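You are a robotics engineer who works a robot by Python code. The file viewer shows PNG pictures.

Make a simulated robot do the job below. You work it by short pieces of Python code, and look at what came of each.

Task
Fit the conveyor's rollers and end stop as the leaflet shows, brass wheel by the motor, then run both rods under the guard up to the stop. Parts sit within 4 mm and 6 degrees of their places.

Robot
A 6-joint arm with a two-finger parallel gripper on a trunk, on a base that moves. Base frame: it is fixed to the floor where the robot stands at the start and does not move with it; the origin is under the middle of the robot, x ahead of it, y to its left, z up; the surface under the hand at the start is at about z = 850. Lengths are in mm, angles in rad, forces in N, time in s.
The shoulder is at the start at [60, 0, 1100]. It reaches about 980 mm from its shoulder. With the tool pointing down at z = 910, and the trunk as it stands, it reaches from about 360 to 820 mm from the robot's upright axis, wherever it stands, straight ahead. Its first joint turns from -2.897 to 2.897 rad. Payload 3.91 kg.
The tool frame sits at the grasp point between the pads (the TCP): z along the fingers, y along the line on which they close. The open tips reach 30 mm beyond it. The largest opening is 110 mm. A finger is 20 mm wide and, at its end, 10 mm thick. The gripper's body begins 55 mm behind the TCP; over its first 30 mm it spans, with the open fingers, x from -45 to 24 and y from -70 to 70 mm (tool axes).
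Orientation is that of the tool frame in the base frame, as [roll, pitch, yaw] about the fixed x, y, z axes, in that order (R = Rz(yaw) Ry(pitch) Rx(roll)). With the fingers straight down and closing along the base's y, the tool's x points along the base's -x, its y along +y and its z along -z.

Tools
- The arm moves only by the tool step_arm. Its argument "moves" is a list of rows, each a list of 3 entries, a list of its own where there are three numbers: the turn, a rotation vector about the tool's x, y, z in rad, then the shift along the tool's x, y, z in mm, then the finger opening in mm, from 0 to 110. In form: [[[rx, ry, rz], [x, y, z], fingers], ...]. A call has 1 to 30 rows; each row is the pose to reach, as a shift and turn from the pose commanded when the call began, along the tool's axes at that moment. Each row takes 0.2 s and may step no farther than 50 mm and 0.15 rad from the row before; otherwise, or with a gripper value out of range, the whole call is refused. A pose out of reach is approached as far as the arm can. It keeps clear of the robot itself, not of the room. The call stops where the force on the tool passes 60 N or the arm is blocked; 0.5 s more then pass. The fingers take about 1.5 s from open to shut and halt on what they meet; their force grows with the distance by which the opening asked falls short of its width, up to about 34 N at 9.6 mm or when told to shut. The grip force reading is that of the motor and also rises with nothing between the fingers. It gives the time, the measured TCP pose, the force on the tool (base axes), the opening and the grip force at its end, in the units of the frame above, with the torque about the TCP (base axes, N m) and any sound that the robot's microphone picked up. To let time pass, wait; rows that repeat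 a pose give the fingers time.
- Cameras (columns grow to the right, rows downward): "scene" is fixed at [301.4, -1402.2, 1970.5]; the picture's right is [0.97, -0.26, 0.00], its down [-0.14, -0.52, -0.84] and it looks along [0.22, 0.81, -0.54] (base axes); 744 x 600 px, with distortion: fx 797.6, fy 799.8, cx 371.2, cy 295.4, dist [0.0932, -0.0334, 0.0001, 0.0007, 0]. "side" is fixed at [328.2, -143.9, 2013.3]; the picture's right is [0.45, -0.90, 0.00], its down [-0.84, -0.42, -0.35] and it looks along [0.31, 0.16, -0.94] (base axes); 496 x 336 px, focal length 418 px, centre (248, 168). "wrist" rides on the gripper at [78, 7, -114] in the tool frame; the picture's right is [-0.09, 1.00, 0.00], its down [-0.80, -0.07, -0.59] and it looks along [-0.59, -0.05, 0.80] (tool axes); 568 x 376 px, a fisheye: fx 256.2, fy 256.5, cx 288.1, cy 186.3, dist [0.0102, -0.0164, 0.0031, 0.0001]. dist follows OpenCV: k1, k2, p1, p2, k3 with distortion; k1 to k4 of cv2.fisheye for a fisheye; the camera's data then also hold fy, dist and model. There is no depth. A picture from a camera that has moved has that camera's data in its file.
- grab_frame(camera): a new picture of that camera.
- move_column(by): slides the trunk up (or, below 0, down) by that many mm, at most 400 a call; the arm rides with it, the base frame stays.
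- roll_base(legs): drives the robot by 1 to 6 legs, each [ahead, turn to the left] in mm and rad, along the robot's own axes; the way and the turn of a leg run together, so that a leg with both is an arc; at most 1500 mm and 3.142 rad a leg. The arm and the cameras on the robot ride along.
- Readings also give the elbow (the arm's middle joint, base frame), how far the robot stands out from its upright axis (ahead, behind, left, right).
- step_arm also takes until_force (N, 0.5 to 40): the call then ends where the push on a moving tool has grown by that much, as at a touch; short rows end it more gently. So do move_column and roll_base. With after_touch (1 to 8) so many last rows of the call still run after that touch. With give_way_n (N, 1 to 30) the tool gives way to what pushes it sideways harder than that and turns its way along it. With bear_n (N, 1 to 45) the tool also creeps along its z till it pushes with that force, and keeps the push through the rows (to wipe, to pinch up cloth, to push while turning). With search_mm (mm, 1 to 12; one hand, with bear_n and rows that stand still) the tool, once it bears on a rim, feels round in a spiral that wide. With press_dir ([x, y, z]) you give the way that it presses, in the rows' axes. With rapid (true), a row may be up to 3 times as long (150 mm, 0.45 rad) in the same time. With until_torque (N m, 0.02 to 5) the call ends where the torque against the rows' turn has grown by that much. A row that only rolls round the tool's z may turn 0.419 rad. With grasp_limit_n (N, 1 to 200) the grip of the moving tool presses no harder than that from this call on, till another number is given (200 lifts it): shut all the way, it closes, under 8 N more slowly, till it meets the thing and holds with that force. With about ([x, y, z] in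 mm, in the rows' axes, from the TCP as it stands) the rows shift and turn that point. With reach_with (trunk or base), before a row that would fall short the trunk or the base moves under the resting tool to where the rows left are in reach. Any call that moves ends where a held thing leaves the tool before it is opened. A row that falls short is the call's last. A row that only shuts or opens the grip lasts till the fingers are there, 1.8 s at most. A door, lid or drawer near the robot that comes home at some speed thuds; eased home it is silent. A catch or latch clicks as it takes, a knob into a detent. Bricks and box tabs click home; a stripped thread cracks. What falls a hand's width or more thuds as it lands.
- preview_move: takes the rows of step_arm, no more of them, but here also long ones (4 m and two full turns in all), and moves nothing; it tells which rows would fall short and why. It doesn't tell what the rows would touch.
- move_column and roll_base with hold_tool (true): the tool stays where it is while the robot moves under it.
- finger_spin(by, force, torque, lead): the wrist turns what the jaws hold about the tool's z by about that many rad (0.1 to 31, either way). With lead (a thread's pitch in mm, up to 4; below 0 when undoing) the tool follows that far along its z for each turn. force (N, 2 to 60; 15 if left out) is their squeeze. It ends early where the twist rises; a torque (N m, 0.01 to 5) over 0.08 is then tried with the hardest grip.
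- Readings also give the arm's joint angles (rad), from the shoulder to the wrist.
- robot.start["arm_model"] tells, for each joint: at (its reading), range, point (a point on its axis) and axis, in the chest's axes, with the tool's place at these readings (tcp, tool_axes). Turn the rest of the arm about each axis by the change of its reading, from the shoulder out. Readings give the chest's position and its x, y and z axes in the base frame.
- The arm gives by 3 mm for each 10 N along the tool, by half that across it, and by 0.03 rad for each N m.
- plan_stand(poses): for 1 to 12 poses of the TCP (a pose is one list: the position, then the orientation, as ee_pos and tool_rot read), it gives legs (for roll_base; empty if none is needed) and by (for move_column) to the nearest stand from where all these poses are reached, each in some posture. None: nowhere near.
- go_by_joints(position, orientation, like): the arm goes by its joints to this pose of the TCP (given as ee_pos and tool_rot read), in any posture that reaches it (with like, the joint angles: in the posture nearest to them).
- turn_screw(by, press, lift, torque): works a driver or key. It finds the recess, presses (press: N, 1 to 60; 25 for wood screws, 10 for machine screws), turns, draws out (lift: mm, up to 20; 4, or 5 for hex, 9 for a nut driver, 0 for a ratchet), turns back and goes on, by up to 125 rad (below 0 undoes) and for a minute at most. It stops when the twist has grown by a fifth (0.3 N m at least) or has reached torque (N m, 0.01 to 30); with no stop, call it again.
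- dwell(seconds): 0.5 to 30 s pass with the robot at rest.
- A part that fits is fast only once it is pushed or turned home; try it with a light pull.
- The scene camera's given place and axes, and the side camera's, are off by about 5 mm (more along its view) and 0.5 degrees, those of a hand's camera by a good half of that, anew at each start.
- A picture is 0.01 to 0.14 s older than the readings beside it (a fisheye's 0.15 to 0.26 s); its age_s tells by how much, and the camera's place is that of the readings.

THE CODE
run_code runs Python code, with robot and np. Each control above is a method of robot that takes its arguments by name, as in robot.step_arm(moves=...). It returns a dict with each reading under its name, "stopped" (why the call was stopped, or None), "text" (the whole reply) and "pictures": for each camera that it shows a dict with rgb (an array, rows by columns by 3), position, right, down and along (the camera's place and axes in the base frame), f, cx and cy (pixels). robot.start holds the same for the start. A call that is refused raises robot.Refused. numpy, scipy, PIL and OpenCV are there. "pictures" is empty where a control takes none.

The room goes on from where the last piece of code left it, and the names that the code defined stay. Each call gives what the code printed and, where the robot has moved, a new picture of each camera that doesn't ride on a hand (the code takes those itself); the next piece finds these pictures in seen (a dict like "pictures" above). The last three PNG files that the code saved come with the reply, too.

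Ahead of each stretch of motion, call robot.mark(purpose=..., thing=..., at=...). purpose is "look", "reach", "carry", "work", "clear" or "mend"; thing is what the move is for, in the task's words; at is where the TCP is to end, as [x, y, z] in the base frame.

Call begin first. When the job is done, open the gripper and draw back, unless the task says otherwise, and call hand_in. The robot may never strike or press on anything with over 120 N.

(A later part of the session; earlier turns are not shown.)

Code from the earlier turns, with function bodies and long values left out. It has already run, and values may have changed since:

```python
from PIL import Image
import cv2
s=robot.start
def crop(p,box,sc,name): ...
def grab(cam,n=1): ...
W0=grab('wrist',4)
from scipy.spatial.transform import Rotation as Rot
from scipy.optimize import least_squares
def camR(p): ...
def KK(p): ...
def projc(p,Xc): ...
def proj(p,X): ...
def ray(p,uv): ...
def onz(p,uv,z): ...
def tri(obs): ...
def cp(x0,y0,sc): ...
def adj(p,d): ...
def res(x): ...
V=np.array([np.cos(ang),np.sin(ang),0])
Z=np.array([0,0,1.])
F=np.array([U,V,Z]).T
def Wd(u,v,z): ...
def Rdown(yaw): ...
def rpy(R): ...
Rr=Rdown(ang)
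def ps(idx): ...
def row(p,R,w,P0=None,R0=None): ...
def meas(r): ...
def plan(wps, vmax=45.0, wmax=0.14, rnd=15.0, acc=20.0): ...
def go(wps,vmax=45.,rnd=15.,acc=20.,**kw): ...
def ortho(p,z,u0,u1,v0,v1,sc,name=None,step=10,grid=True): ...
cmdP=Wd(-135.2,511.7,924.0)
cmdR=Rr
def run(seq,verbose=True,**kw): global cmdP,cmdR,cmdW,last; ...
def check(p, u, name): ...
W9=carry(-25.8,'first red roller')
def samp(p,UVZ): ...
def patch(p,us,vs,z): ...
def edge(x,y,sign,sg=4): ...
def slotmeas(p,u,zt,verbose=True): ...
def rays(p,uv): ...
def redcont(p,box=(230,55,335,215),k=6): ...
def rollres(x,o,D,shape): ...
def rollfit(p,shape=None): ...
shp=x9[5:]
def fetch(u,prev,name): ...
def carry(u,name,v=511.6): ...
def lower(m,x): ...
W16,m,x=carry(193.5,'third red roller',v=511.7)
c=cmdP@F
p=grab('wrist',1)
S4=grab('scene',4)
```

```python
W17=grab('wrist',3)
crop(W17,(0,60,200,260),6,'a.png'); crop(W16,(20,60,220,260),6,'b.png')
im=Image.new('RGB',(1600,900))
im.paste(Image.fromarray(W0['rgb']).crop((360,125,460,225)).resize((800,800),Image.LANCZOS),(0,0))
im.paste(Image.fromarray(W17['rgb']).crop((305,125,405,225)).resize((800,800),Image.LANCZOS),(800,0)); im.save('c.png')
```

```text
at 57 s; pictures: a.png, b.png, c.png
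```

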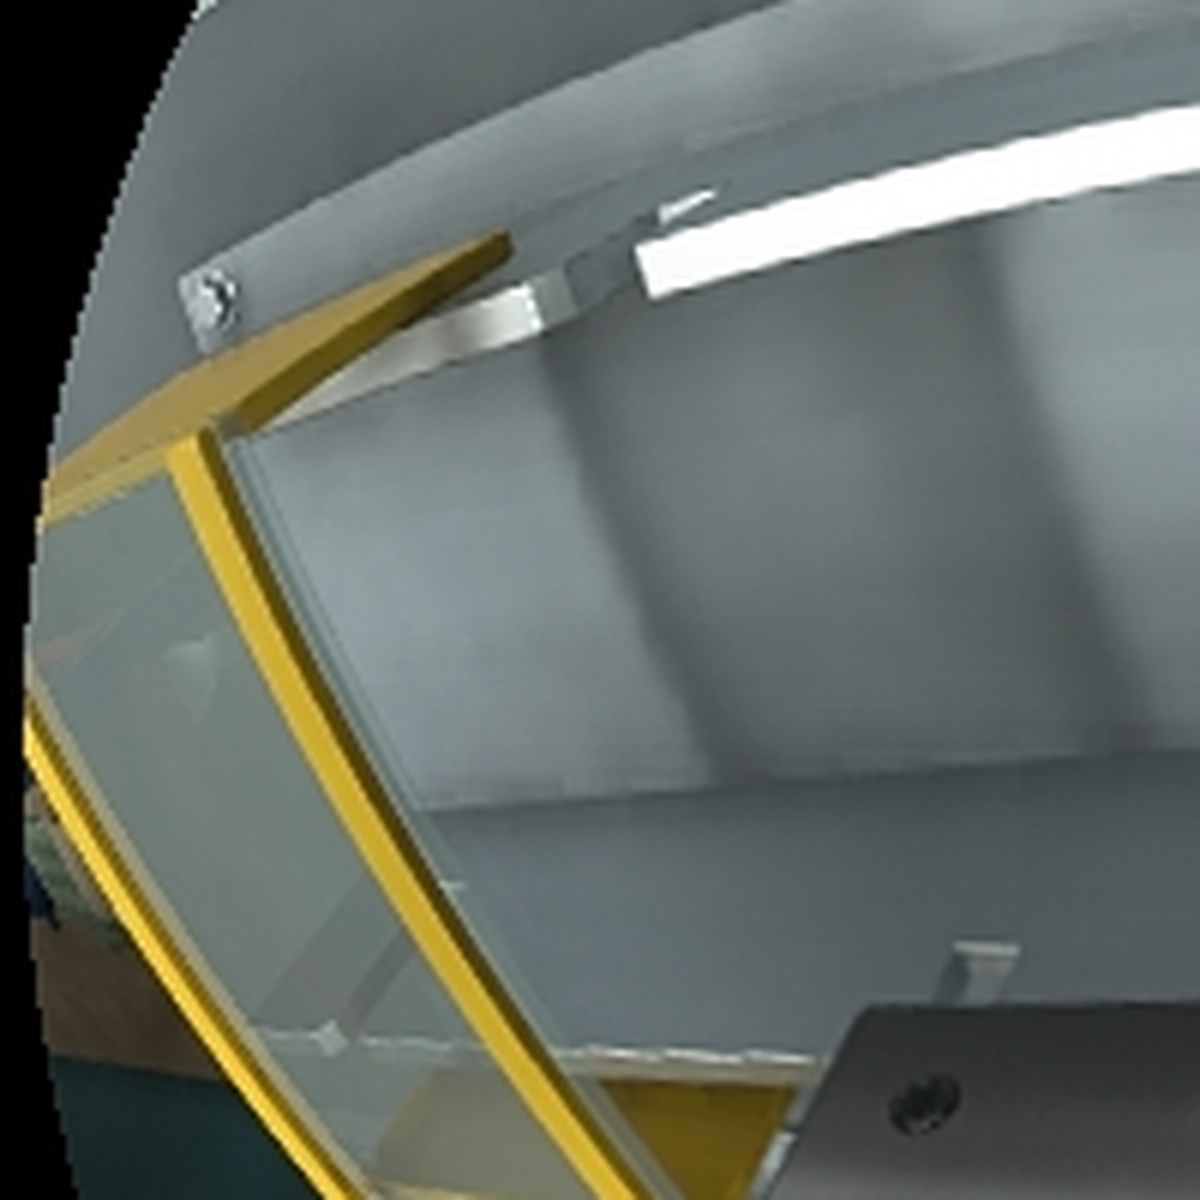

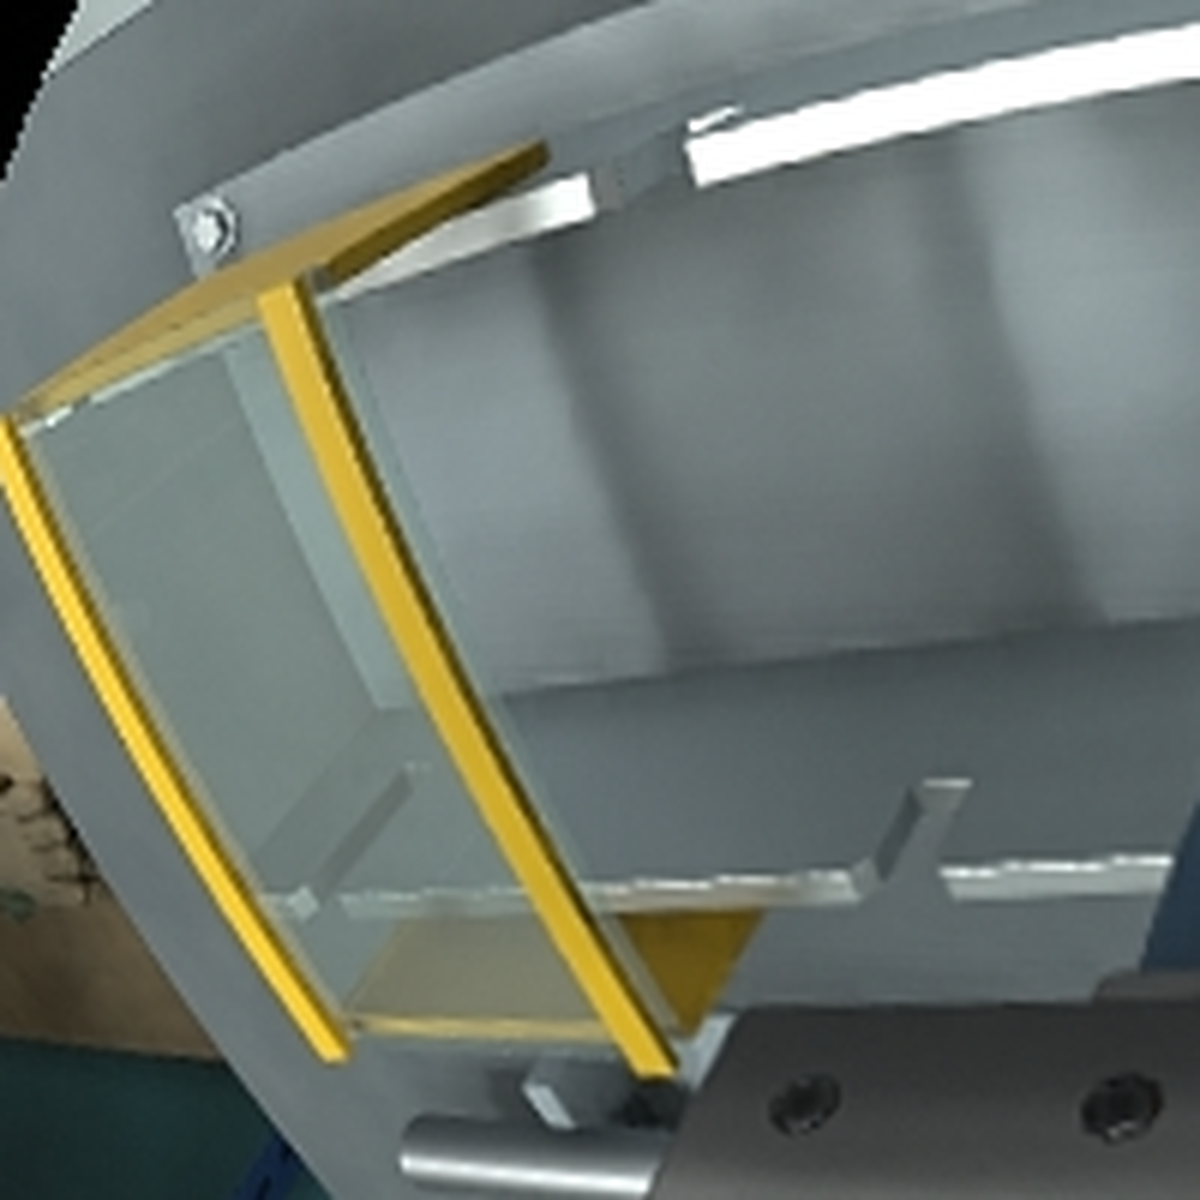

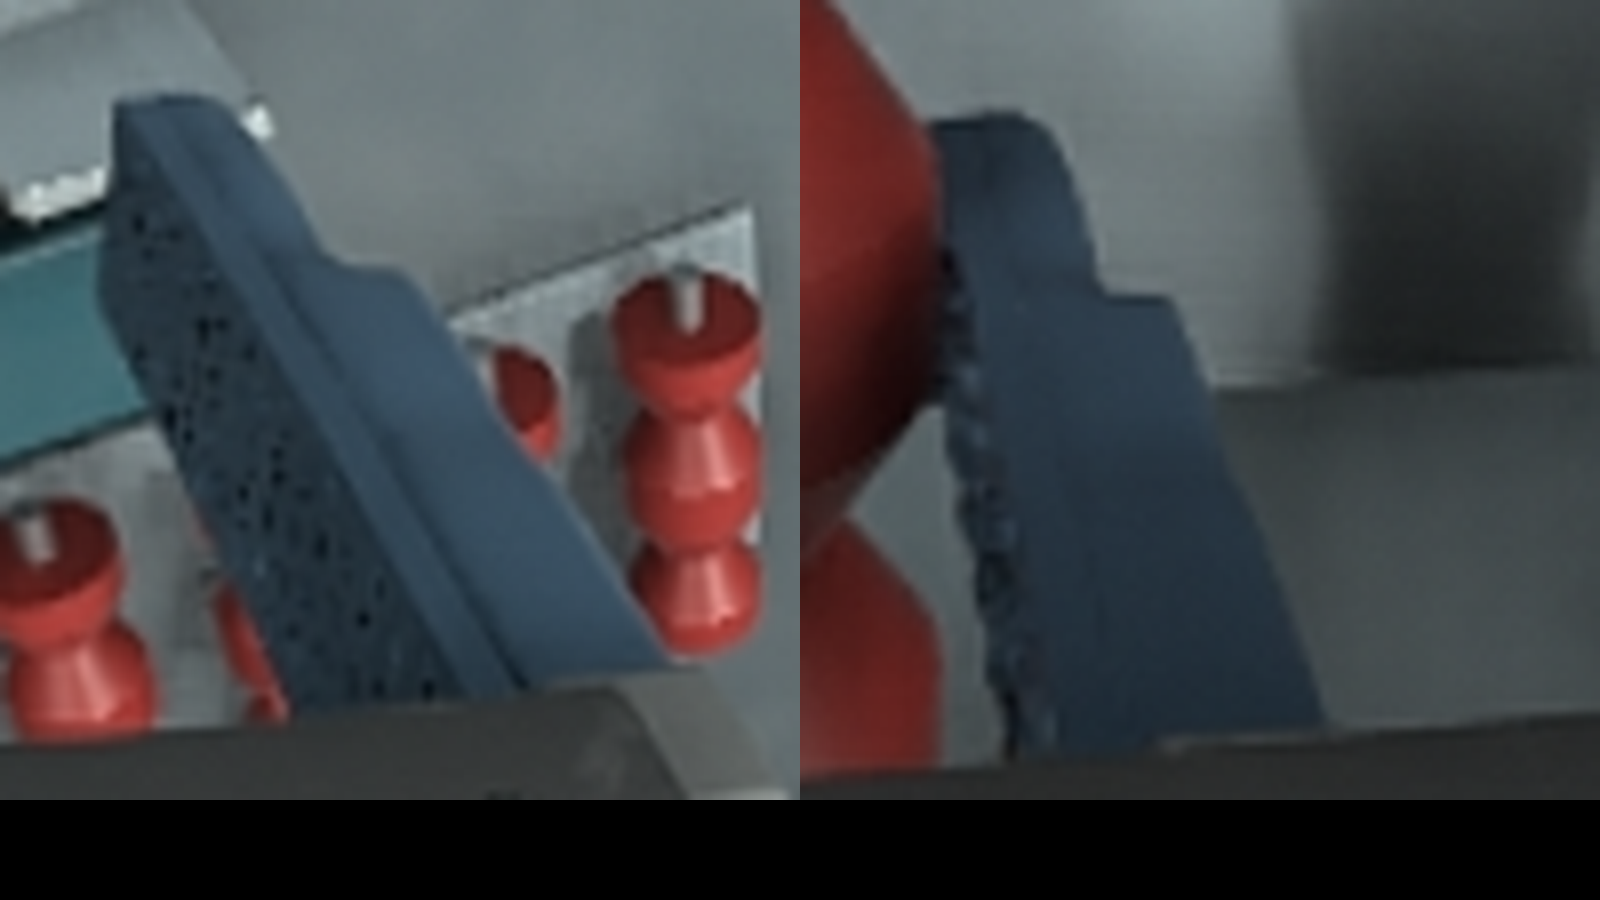

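```python
a_=cp(0,60,6); b_=cp(20,60,6)
def onv(p,uv,v):
    d=ray(p,uv)@F; o=p['position']@F; return o+d*(v-o[1])/d[1]
def onu(p,uv,u):
    d=ray(p,uv)@F; o=p['position']@F; return o+d*(u-o[0])/d[0]
print(W16['position']@F,W17['position']@F)
for nm,ua,ub in [('bar top front near',(203,428),(296,279)),('slot5 L',(650,300),(696,187)),('slot5 R',(543,331),(595,217)),('cheek bottom outer',(505,230),(543,140)),('cheek top under roof',(243,430),(337,277)),('bolt',(212,297),(208,230))]:
    X,e=tri([(W17,a_(*ua)),(W16,b_(*ub))]); print(nm,X@F,e)
print('far wall, W16:',[onv(W16,b_(*q),567.3) for q in [(768,909),(858,898),(955,897),(692,1036),(672,1036),(355,1015),(412,920)]])
print('bar',onz(W16,b_(296,279),954)@F,onz(W16,b_(673,1076),954)@F,onz(W17,a_(203,428),954)@F)
for p,q in [(W17,a_(415,810)),(W17,a_(392,810)),(W17,a_(372,810)),(W16,b_(503,690)),(W16,b_(478,690)),(W16,b_(465,690))]: print(onu(p,q,334.7))
# finger profile on the plane x=+10 of the tool
pe,Re=meas(s); Rct=Re.T@camR(W0); WT=dict(W0); WT['position']=np.array([77.8,6.5,-114.]); WT['right'],WT['down'],WT['along']=Rct.T
def onx(uv,x=10):
    d=ray(WT,uv); o=WT['position']; return o+d*(x-o[0])/d[0]
f0=cp(360,125,8); f1=cp(205,125,8)
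print([onx(f0(*q)) for q in [(113,100),(215,95),(330,258),(400,270),(670,660),(490,690)]])
print([onx(f1(*q)) for q in [(1020,112),(1060,145),(1103,293),(1170,298),(1328,720)]])
```

```text
[ 186.64  433.45 1078.2 ] [ 189.4  434.4 1039.4]
bar top front near [339.01 449.86 945.57] [[-0.3, -0.7], [0.2, 0.6]]
slot5 L [296.75 459.07 917.03] [[-0.4, -0.6], [0.3, 0.5]]
slot5 R [314.14 459.19 915.76] [[-0.2, -0.4], [0.2, 0.4]]
cheek bottom outer [335.67 449.49 895.12] [[-0.3, -0.6], [0.2, 0.5]]
cheek top under roof [331.4  451.59 945.78] [[-0.4, -0.8], [0.3, 0.7]]
bolt [485.79 443.79 839.3 ] [[0.0, 0.0], [-0.0, -0.0]]
far wall, W16: [array([330.09, 567.3 , 918.53]), array([313.56, 567.3 , 916.81]), array([295.87, 567.3 , 917.62]), array([331.09, 567.3 , 946.38]), array([334.97, 567.3 , 946.42]), array([413.89, 567.3 , 943.21]), array([416.88, 567.3 , 918.25])]
bar [329.37 448.39 954.  ] [331.04 567.69 954.  ] [325.51 448.89 954.  ]
[334.7  497.64 944.91]
[334.7  495.49 947.69]
[334.7  493.67 950.05]
[334.7  508.81 943.23]
[334.7  506.03 947.32]
[334.7  504.62 949.4 ]
[array([10.  , 52.18, 21.24]), array([10.  , 60.54, 21.44]), array([10.  , 60.47, -3.17]), array([10.  , 64.91, -5.11]), array([ 10.  ,  65.28, -44.4 ]), array([ 10.  ,  53.9 , -45.04])]
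[array([10.  , 26.66, 22.01]), array([10.  , 28.72, 16.33]), array([10.  , 28.13, -4.23]), array([10.  , 32.26, -5.33]), array([ 10.  ,  32.4 , -44.27])]
at 57 s; pictures: none, as the robot has not moved
```

```python
Rt=Rot.from_rotvec(-V*np.radians(28)).as_matrix()@Rr; Rt=Rot.from_rotvec(Z*np.radians(.2)).as_matrix()@Rt
def axpose(u,v,z,off=18.5): return Wd(u,v,z)-off*Rt[:,2]
print(robot.preview_move(moves=[row(cmdP+[0,0,70],Rr,50),row(axpose(292,511.6,970),Rt,28),row(axpose(306,511.6,905),Rt,28)])['text'])
p=fetch(-306.2,'third red roller','fourth red roller'); crop(p,(100,0,500,260),2,'a.png'); W18=p
r=run([(cmdP,cmdR,28.)]); assert 37<r['width']<41
robot.mark(purpose='carry',thing='fourth red roller',at=axpose(305.5,511,905).tolist())
c=cmdP@F
seq=plan([(Wd(c[0],c[1],986),Rr,28),(axpose(292,511.6,974),Rt,28),(axpose(292,511.6,954),Rt,28)],vmax=44,acc=13,rnd=10)
seq+=[(axpose(292,511.6,z),Rt,28.) for z in (950,947)]
run(seq)
W19=grab('wrist',2); crop(W19,(60,0,500,260),3,'b.png')
S4=grab('scene',4); crop(S4,(260,300,430,440),7,'c.png')
```

```text
every row is in reach
t 58.0 uvz [195.29 510.74 922.4 ] err [-0.31 -0.86 -1.4 ] mrad [-3. -1. -3.] F [0.  0.  0.2] T [-0.01 -0.01 -0.02] w 50.3 g 0.0 rows 1 ['mean force: [0.16, -0.28, -0.05]']
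t 62.6 uvz [-305.65  740.94  894.1 ] err [ 0.55 -0.26 -0.9 ] mrad [-3. -1.  1.] F [ 0.25  0.12 -0.6 ] T [0.01 0.04 0.01] w 50.3 g 0.0 rows 21 []
t 63.4 uvz [-305.84  741.01  893.8 ] err [ 0.36 -0.19 -1.2 ] mrad [-3. -1.  1.] F [0.19 0.25 0.4 ] T [-0.02  0.03 -0.03] w 39.2 g 34.0 rows 1 ['mean force: [0.1, -0.12, 0.11]']
t 68.3 uvz [282.07 511.21 963.2 ] err [-1.25 -0.36 -0.13] mrad [1. 3. 4.] F [ 0.88 -0.51 -1.9 ] T [0.   0.01 0.  ] w 39.2 g 34.3 rows 22 []
at 68 s; pictures: scene, side, a.png, b.png, c.png
```

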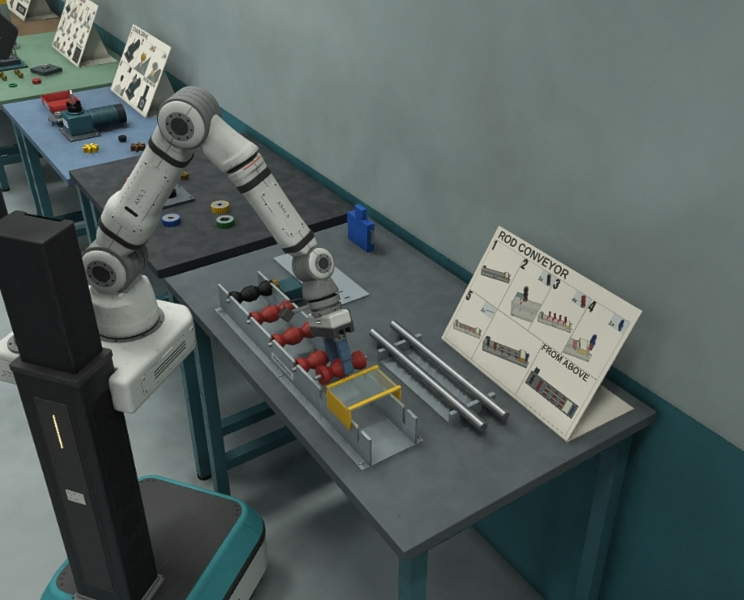

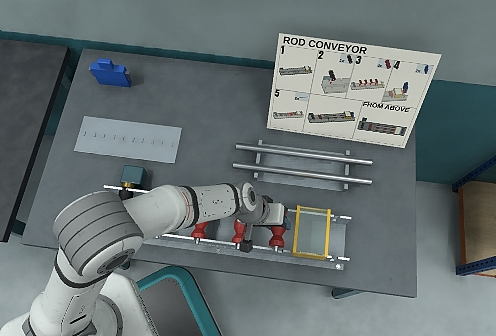

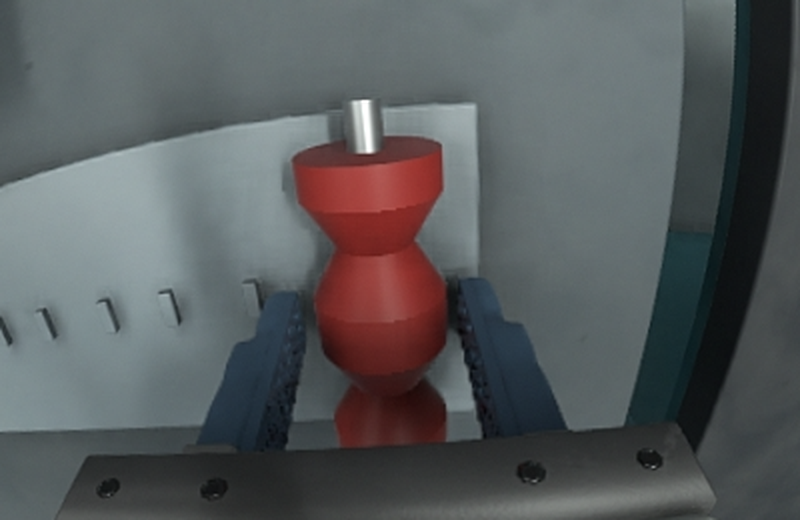

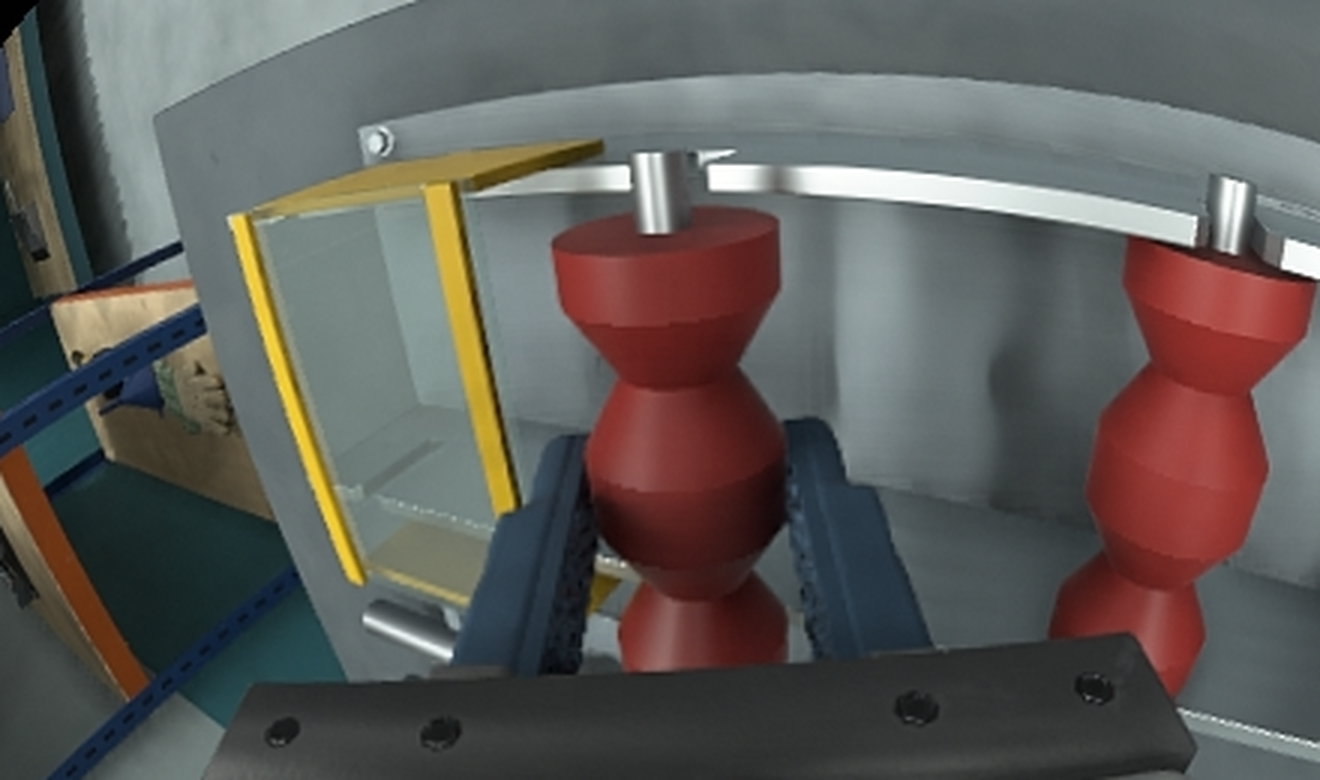

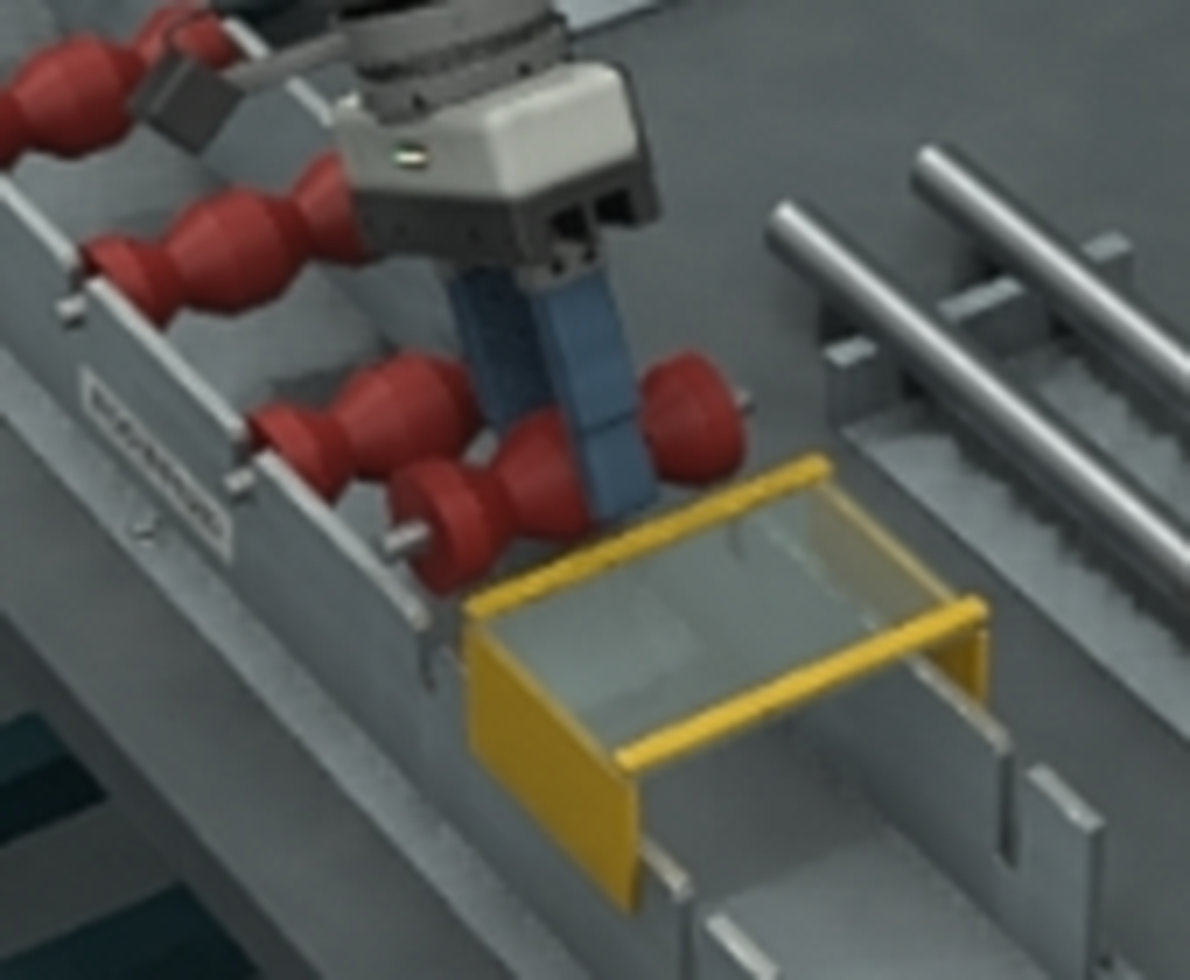

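```python
def rollfit(p,shape=shp):
    o=p['position']@F; D=rays(p,redcont(p))@F
    x0=np.r_[o+(camR(p)@camR(W9).T@Wd(6.1,76.6,-132.3))@F,0,0]
    so=least_squares(lambda x:rollres(x,o,D,shape),x0,loss='soft_l1',f_scale=.3,x_scale=[1,1,1,.01,.01])
    print('centre',so.x[:3],'vs usual',so.x[:3]-x0[:3],'yaw,pitch deg',np.degrees(so.x[3:5]),'rms',np.median(abs(so.fun)))
    return so.x
x=rollfit(W19); print(W19['position']@F, (cmdP+cmdR@[77.8,6.5,-114])@F)
zw=x[2]-(947-904.5)+13.5
print('zw',zw)
ortho(W19,zw,150,380,430,600,6.5,'a.png')
ortho(W19,zw,170,330,440,475,10,'b.png',step=5)
for zz in (zw-1,zw,zw+1):
  for ur in [(160,180),(215,240),(260,280),(318,326)]:
    vs=np.arange(450,464,.1); y=patch(W19,np.arange(*ur,.5),vs,zz).mean((0,2)); print(ur,round((edge(vs,y,1)+edge(vs,y,-1))/2,2),end=' ')
  vv=456+np.arange(-1.5,1.6,.5); es=[]
  for a,b,sg in [(180,189,-1),(199,210,1),(290,300,-1)]:
    ul=np.arange(a,b,.1); es.append(edge(ul,patch(W19,ul,vv,zz).mean((1,2)),sg))
  print(np.array(es))
```

```text
centre [293.51 511.54 946.25] vs usual [ 1.18  0.3  -1.23] yaw,pitch deg [-0.11  0.63] rms 0.16725817987727432
[ 225.95  433.34 1061.2 ] [ 224.33  433.56 1060.94]
zw 917.2495187155004
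(160, 180) 457.45 (215, 240) 457.3 (260, 280) 457.1 (318, 326) 456.85 [186.7 203.8 299. ]
(160, 180) 457.35 (215, 240) 457.1 (260, 280) 456.95 (318, 326) 456.7 [187.  203.9 298.5]
(160, 180) 457.15 (215, 240) 456.95 (260, 280) 456.75 (318, 326) 456.55 [187.2 204.1 298. ]
at 68 s; pictures: a.png, b.png
```

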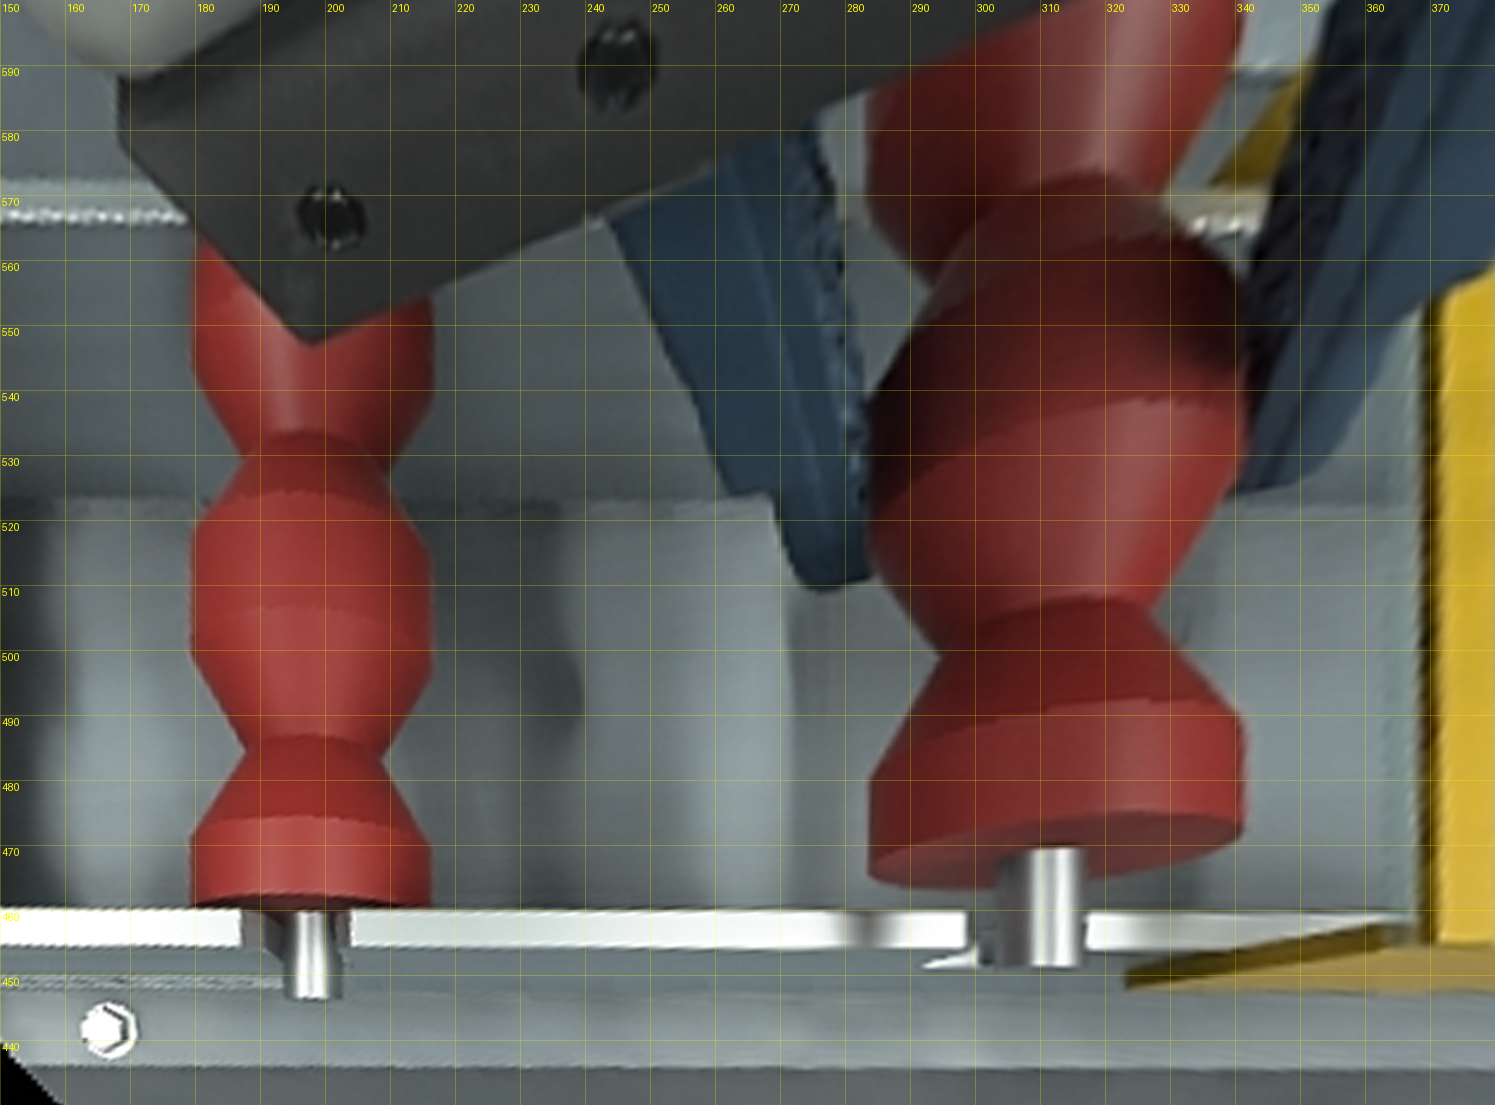

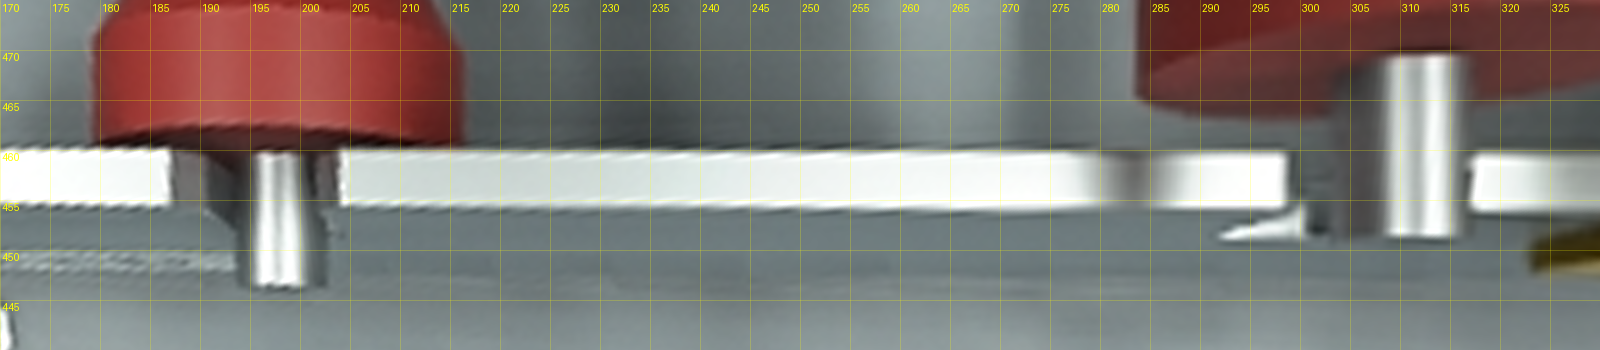

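```python
r=run([(axpose(u,511.5,z),Rt,28.) for u,z in [(293,942),(297.5,934),(302,928.5),(304.5,925),(305,921.5),(305,912),(305,905.3)]],until_force=9)
W20=grab('wrist',2); crop(W20,(60,0,500,260),3,'b.png')
S4=grab('scene',4); crop(S4,(260,300,430,440),7,'c.png')
```

```text
t 70.6 uvz [295.49 509.65 922.4 ] err [-0.82 -1.82  0.77] mrad [1. 3. 4.] F [-0.98 -0.09 -2.  ] T [-0.    0.05  0.  ] w 39.2 g 33.8 rows 7 []
at 71 s; pictures: scene, side, b.png, c.png
```

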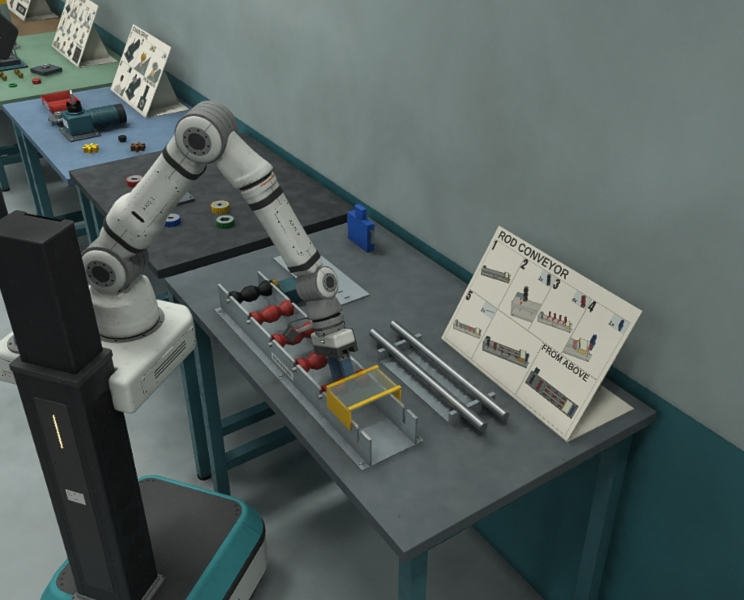

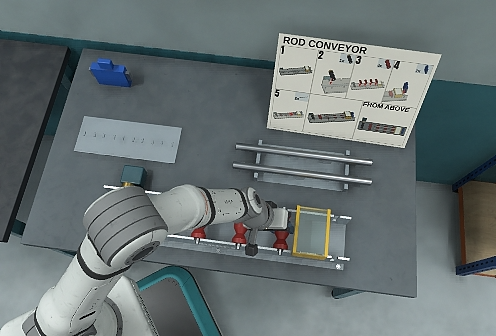

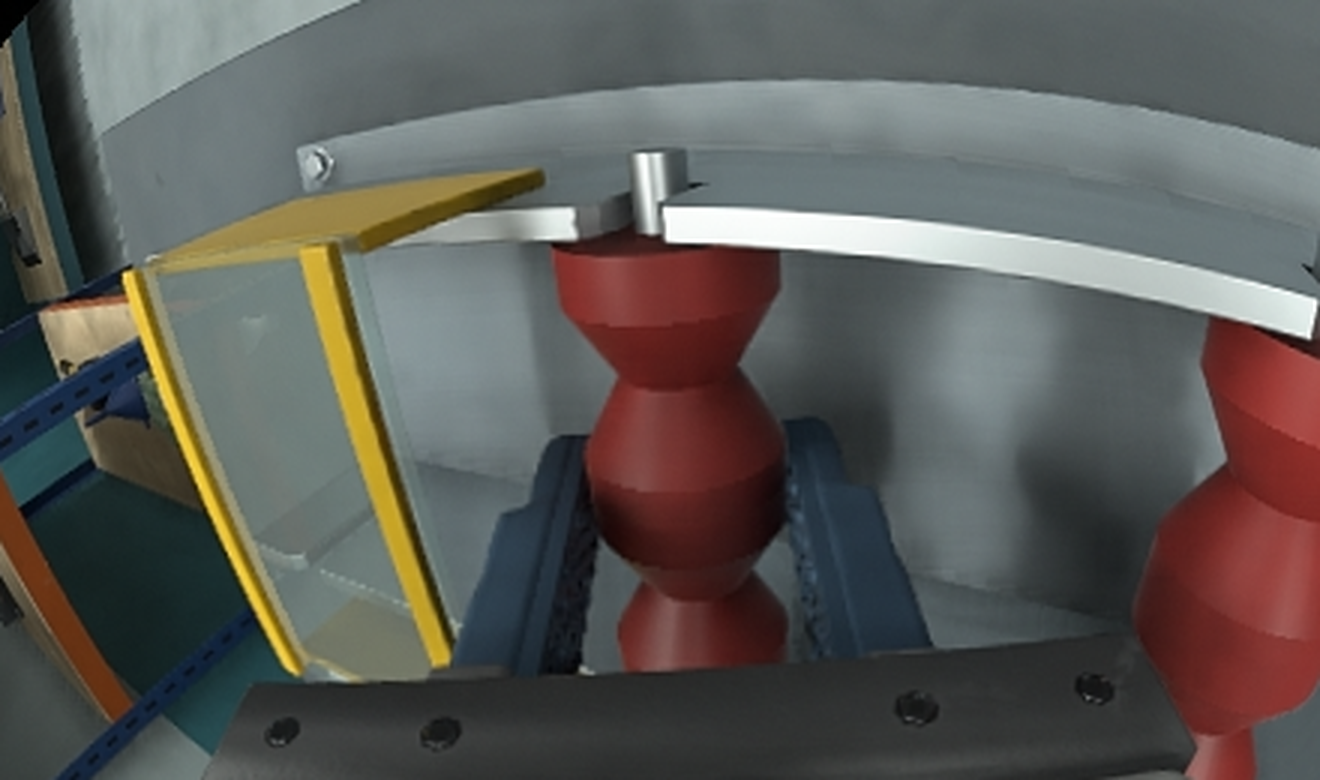

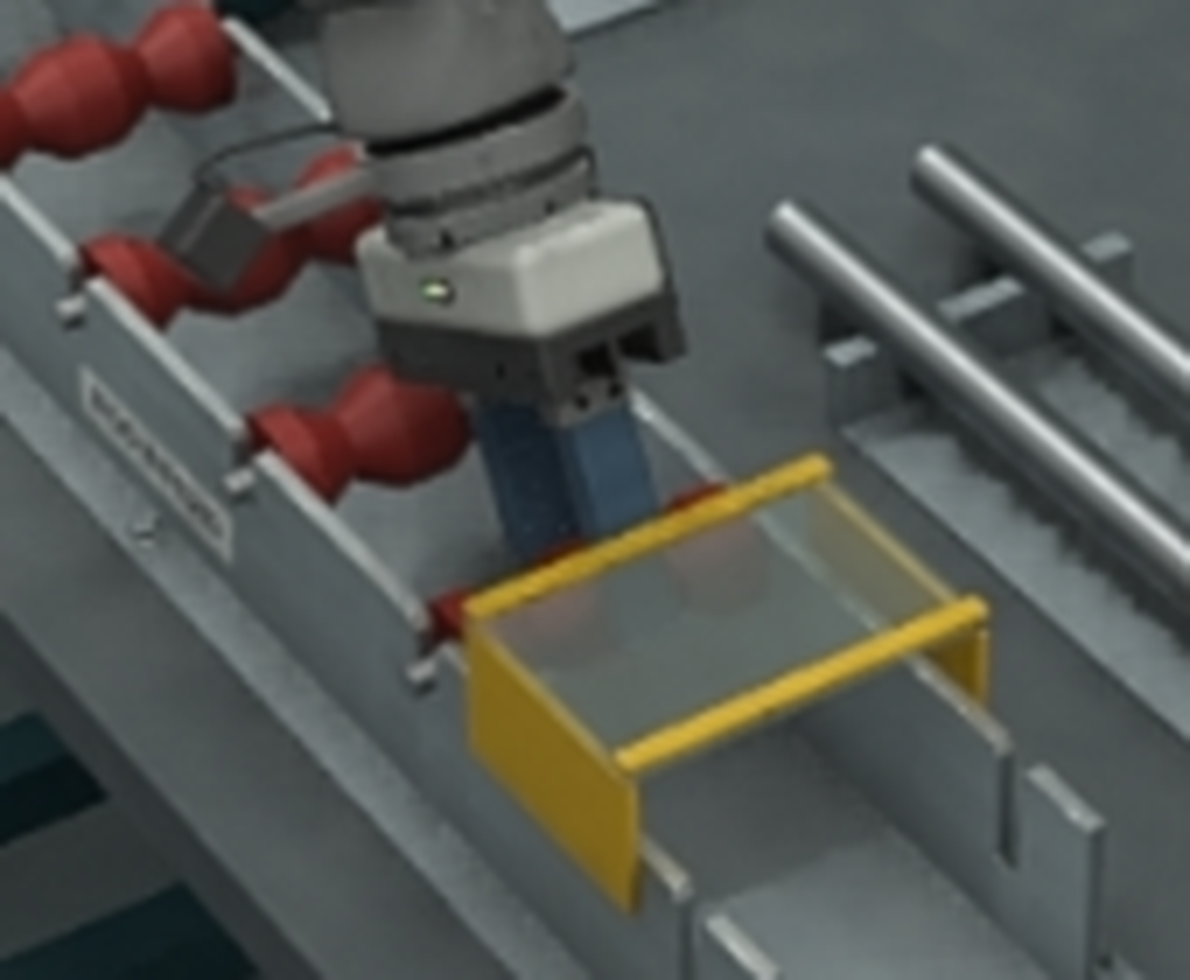

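```python
robot.mark(purpose='clear',thing='fourth red roller',at=(cmdP-55*Rt[:,2]).tolist())
run([(cmdP,cmdR,47.)])
robot.mark(purpose='reach',thing='blue end stop',at=Wd(-272,931,972).tolist())
seq=plan([(cmdP-70*Rt[:,2],Rt,47),(Wd(-272,930,1045),Rr,58),(Wd(-272,930,1022),Rr,58)],vmax=45,acc=11,rnd=10)
seq+=[(Wd(-272,930,1018),Rr,58.)]
t=robot.preview_move(moves=[row(*a) for a in seq])['text']; print(t,len(seq))
if t.startswith('every'):
    run(seq)
    W21=grab('wrist',3); crop(W21,(140,0,440,240),5,'b.png'); print(W21['position']@F,last['joint angles'])
    S4=grab('scene',4); crop(S4,(200,160,440,480),4,'c.png')
```

```text
t 71.2 uvz [295.59 509.62 922.2 ] err [-0.73 -1.85  0.57] mrad [1. 3. 2.] F [-0.54 -0.03 -0.4 ] T [-0.02  0.04  0.  ] w 47.2 g 0.1 rows 1 ['mean force: [-0.04, 0.16, -0.85]']
every row is in reach 22
t 76.0 uvz [-272.24  929.44 1016.7 ] err [-0.24 -0.56 -1.3 ] mrad [-2. -0. -1.] F [ 0.32  0.31 -0.3 ] T [-0.01 -0.01  0.01] w 59.3 g 0.0 rows 22 []
[-278.93  852.31 1131.6 ] [0.44, 1.087, 0.0, 0.668, 0.0, 1.389, 0.187]
at 76 s; pictures: scene, side, b.png, c.png
```

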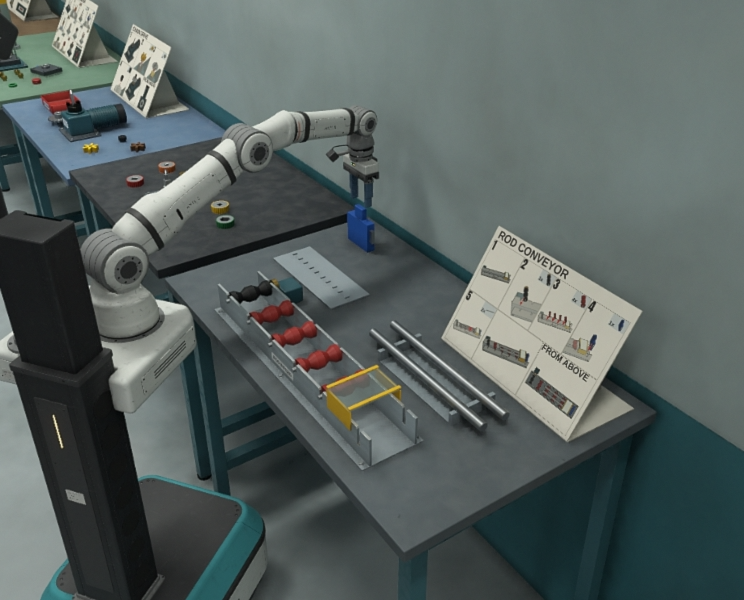

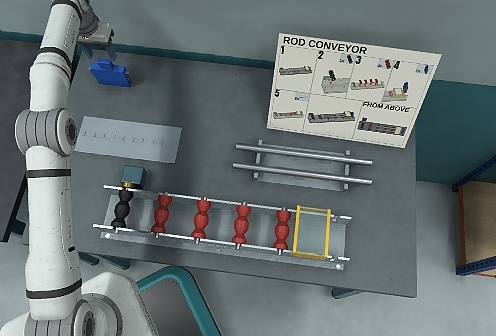

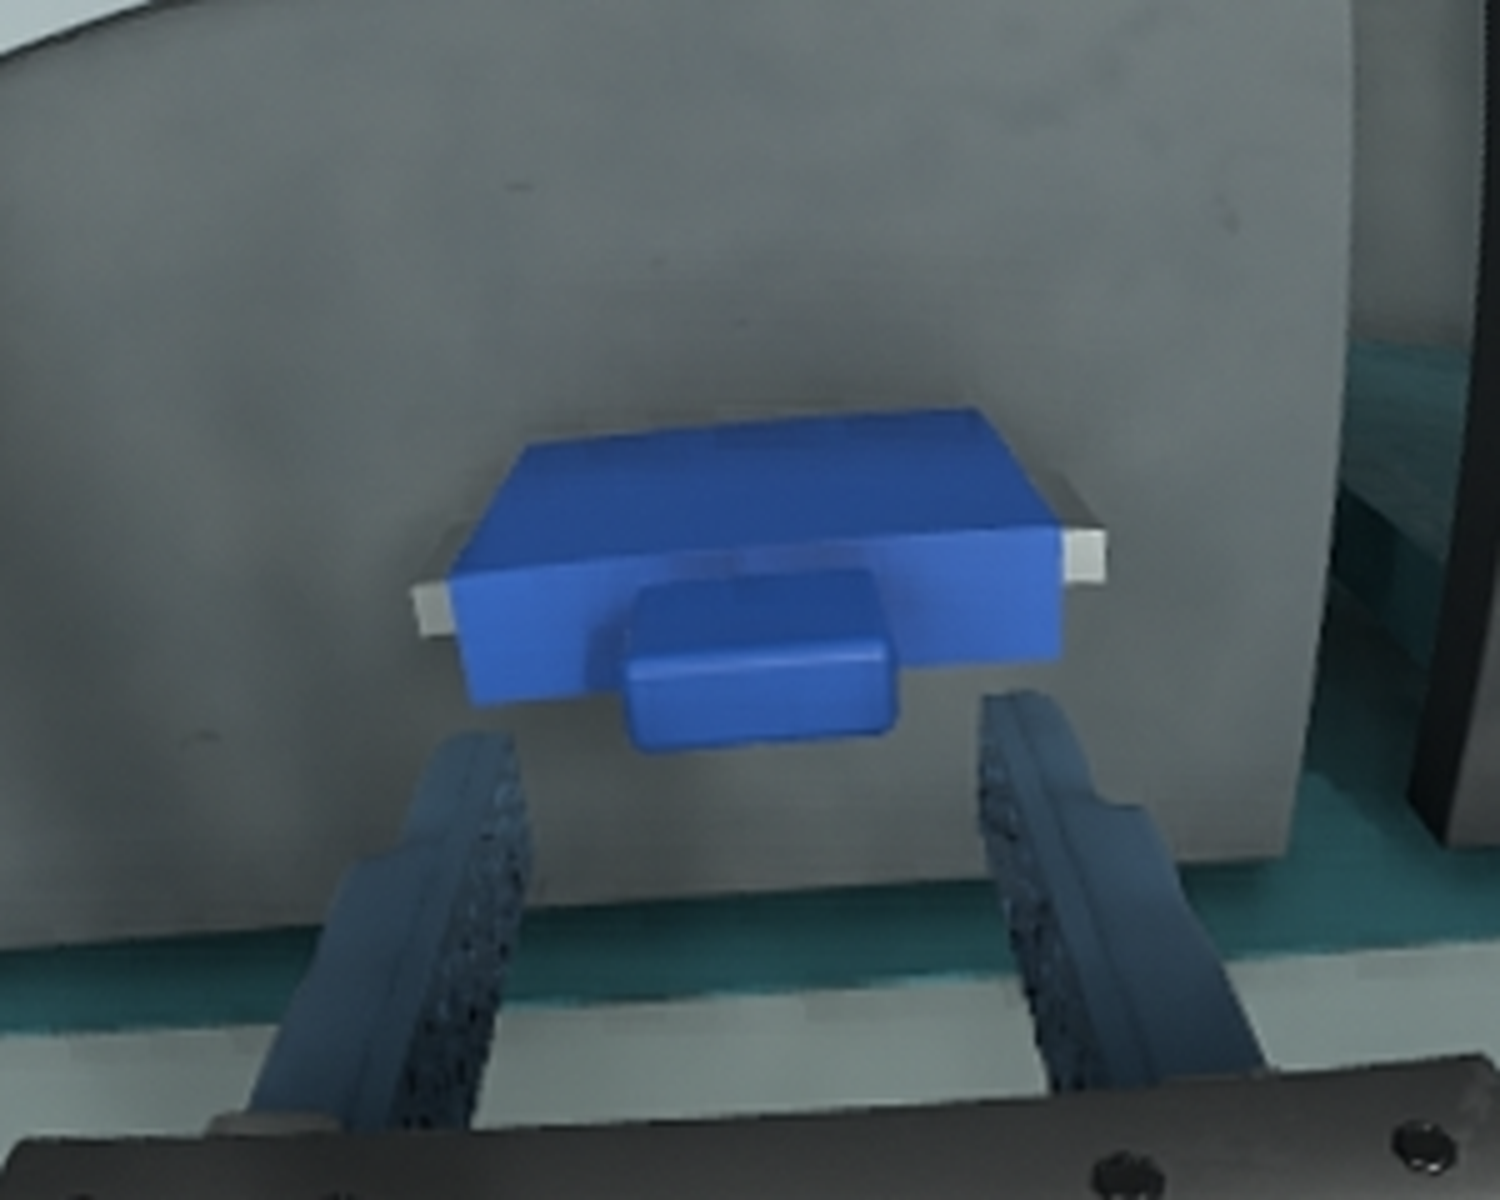

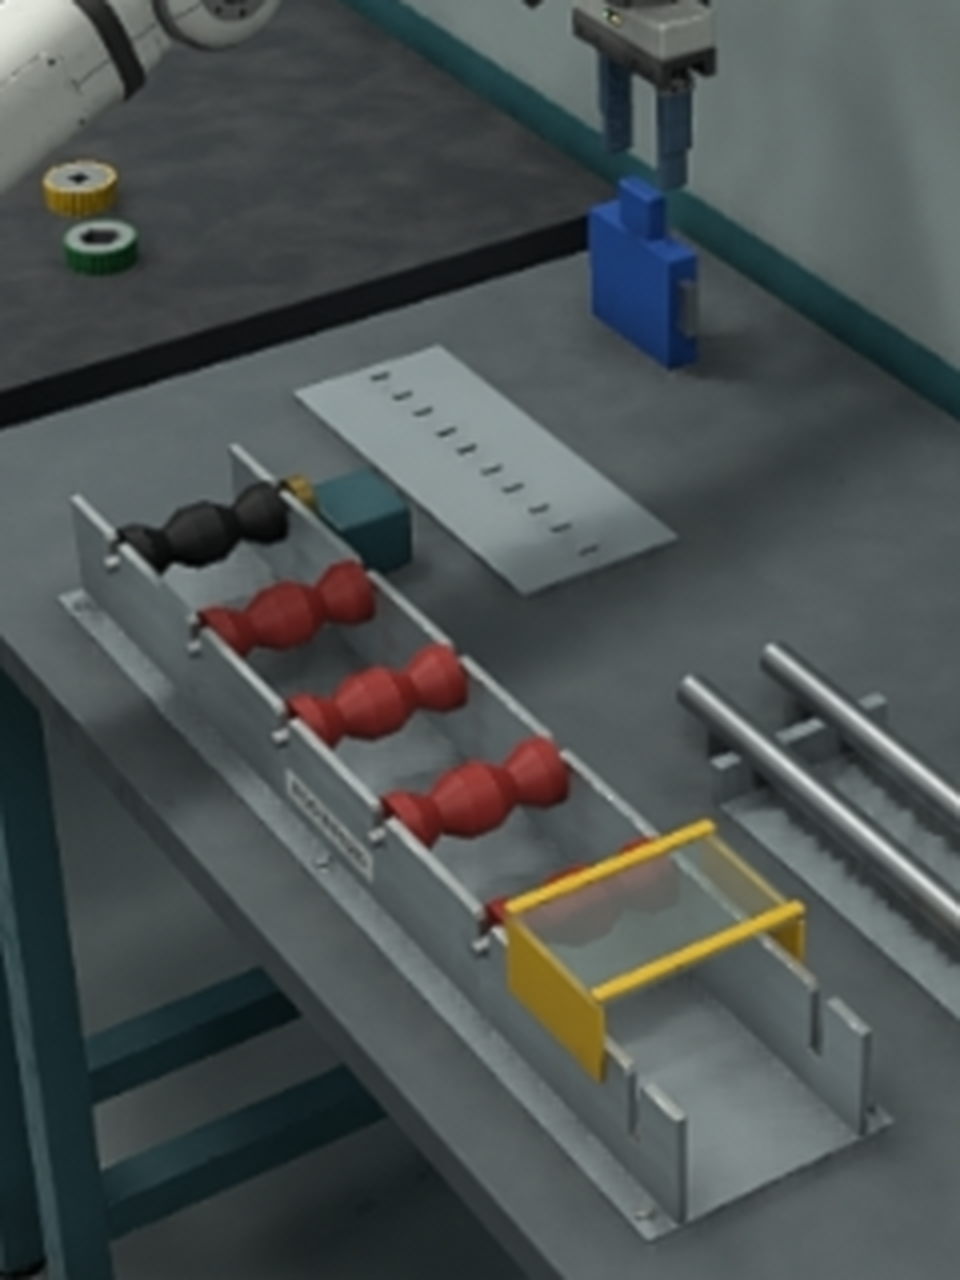

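```python
w_=cp(140,0,5)
# (side u, side v, level) -> pixel
ob={(1,-1,0):(527,445),(-1,-1,0):(978,407),(1,-1,1):(450,578),(-1,-1,1):(1061,526),(1,1,1):(473,707),(-1,1,1):(1060,657)}
tg={(1,-1):(412,584),(1,1):(421,637),(-1,-1):(1106,528),(-1,1):(1105,582)}
def stoppt(x,q):
    return x[:3]+Rot.from_rotvec([0,0,x[3]]).as_matrix()@np.array(q,float)
def rs(x):
    r=[]
    for (a,b,l),q in ob.items(): r+=list(proj(W21,F@stoppt(x,[a*x[4],b*x[5],l*x[6]]))[0]-w_(*q))
    for (a,b),q in tg.items(): r+=list(proj(W21,F@stoppt(x,[a*x[7],b*x[8],x[9]]))[0]-w_(*q))
    r+=list(proj(W21,F@stoppt(x,[-x[7],-x[8],x[10]]))[0]-w_(1058,470))
    return np.r_[r,(x[2]-850)/2]
so=least_squares(rs,[-272,931,850,0,50,12,85,60,5,65,20]); print(so.x,np.degrees(so.x[3]),so.fun); stp=so.x
ortho(W21,970,-310,-235,905,955,14,'a.png',step=5)
S5=grab('scene',12)
src=np.float32([[499,225.5],[642.5,310.5],[567.5,441.5],[441,337.5]])
H=cv2.getPerspectiveTransform(np.float32([[0,0],[1500,0],[1500,1060],[0,1060]]),src)
Image.fromarray(cv2.warpPerspective(S5['rgb'],H,(1500,1060),flags=cv2.INTER_LANCZOS4|cv2.WARP_INVERSE_MAP)).save('b.png')
```

```text
[-274.39  931.31  850.      0.     50.08   11.85   85.34   62.19    5.18   67.45   29.33] 0.11048231497984386 [-0.01  0.13 -0.33  0.1  -0.38 -0.13  0.29  0.04  0.33 -0.38 -0.05  0.29 -0.2   0.24  0.26  0.02 -0.02 -0.05 -0.15 -0.08  0.2  -0.16  0.  ]
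at 76 s; pictures: a.png, b.png
```

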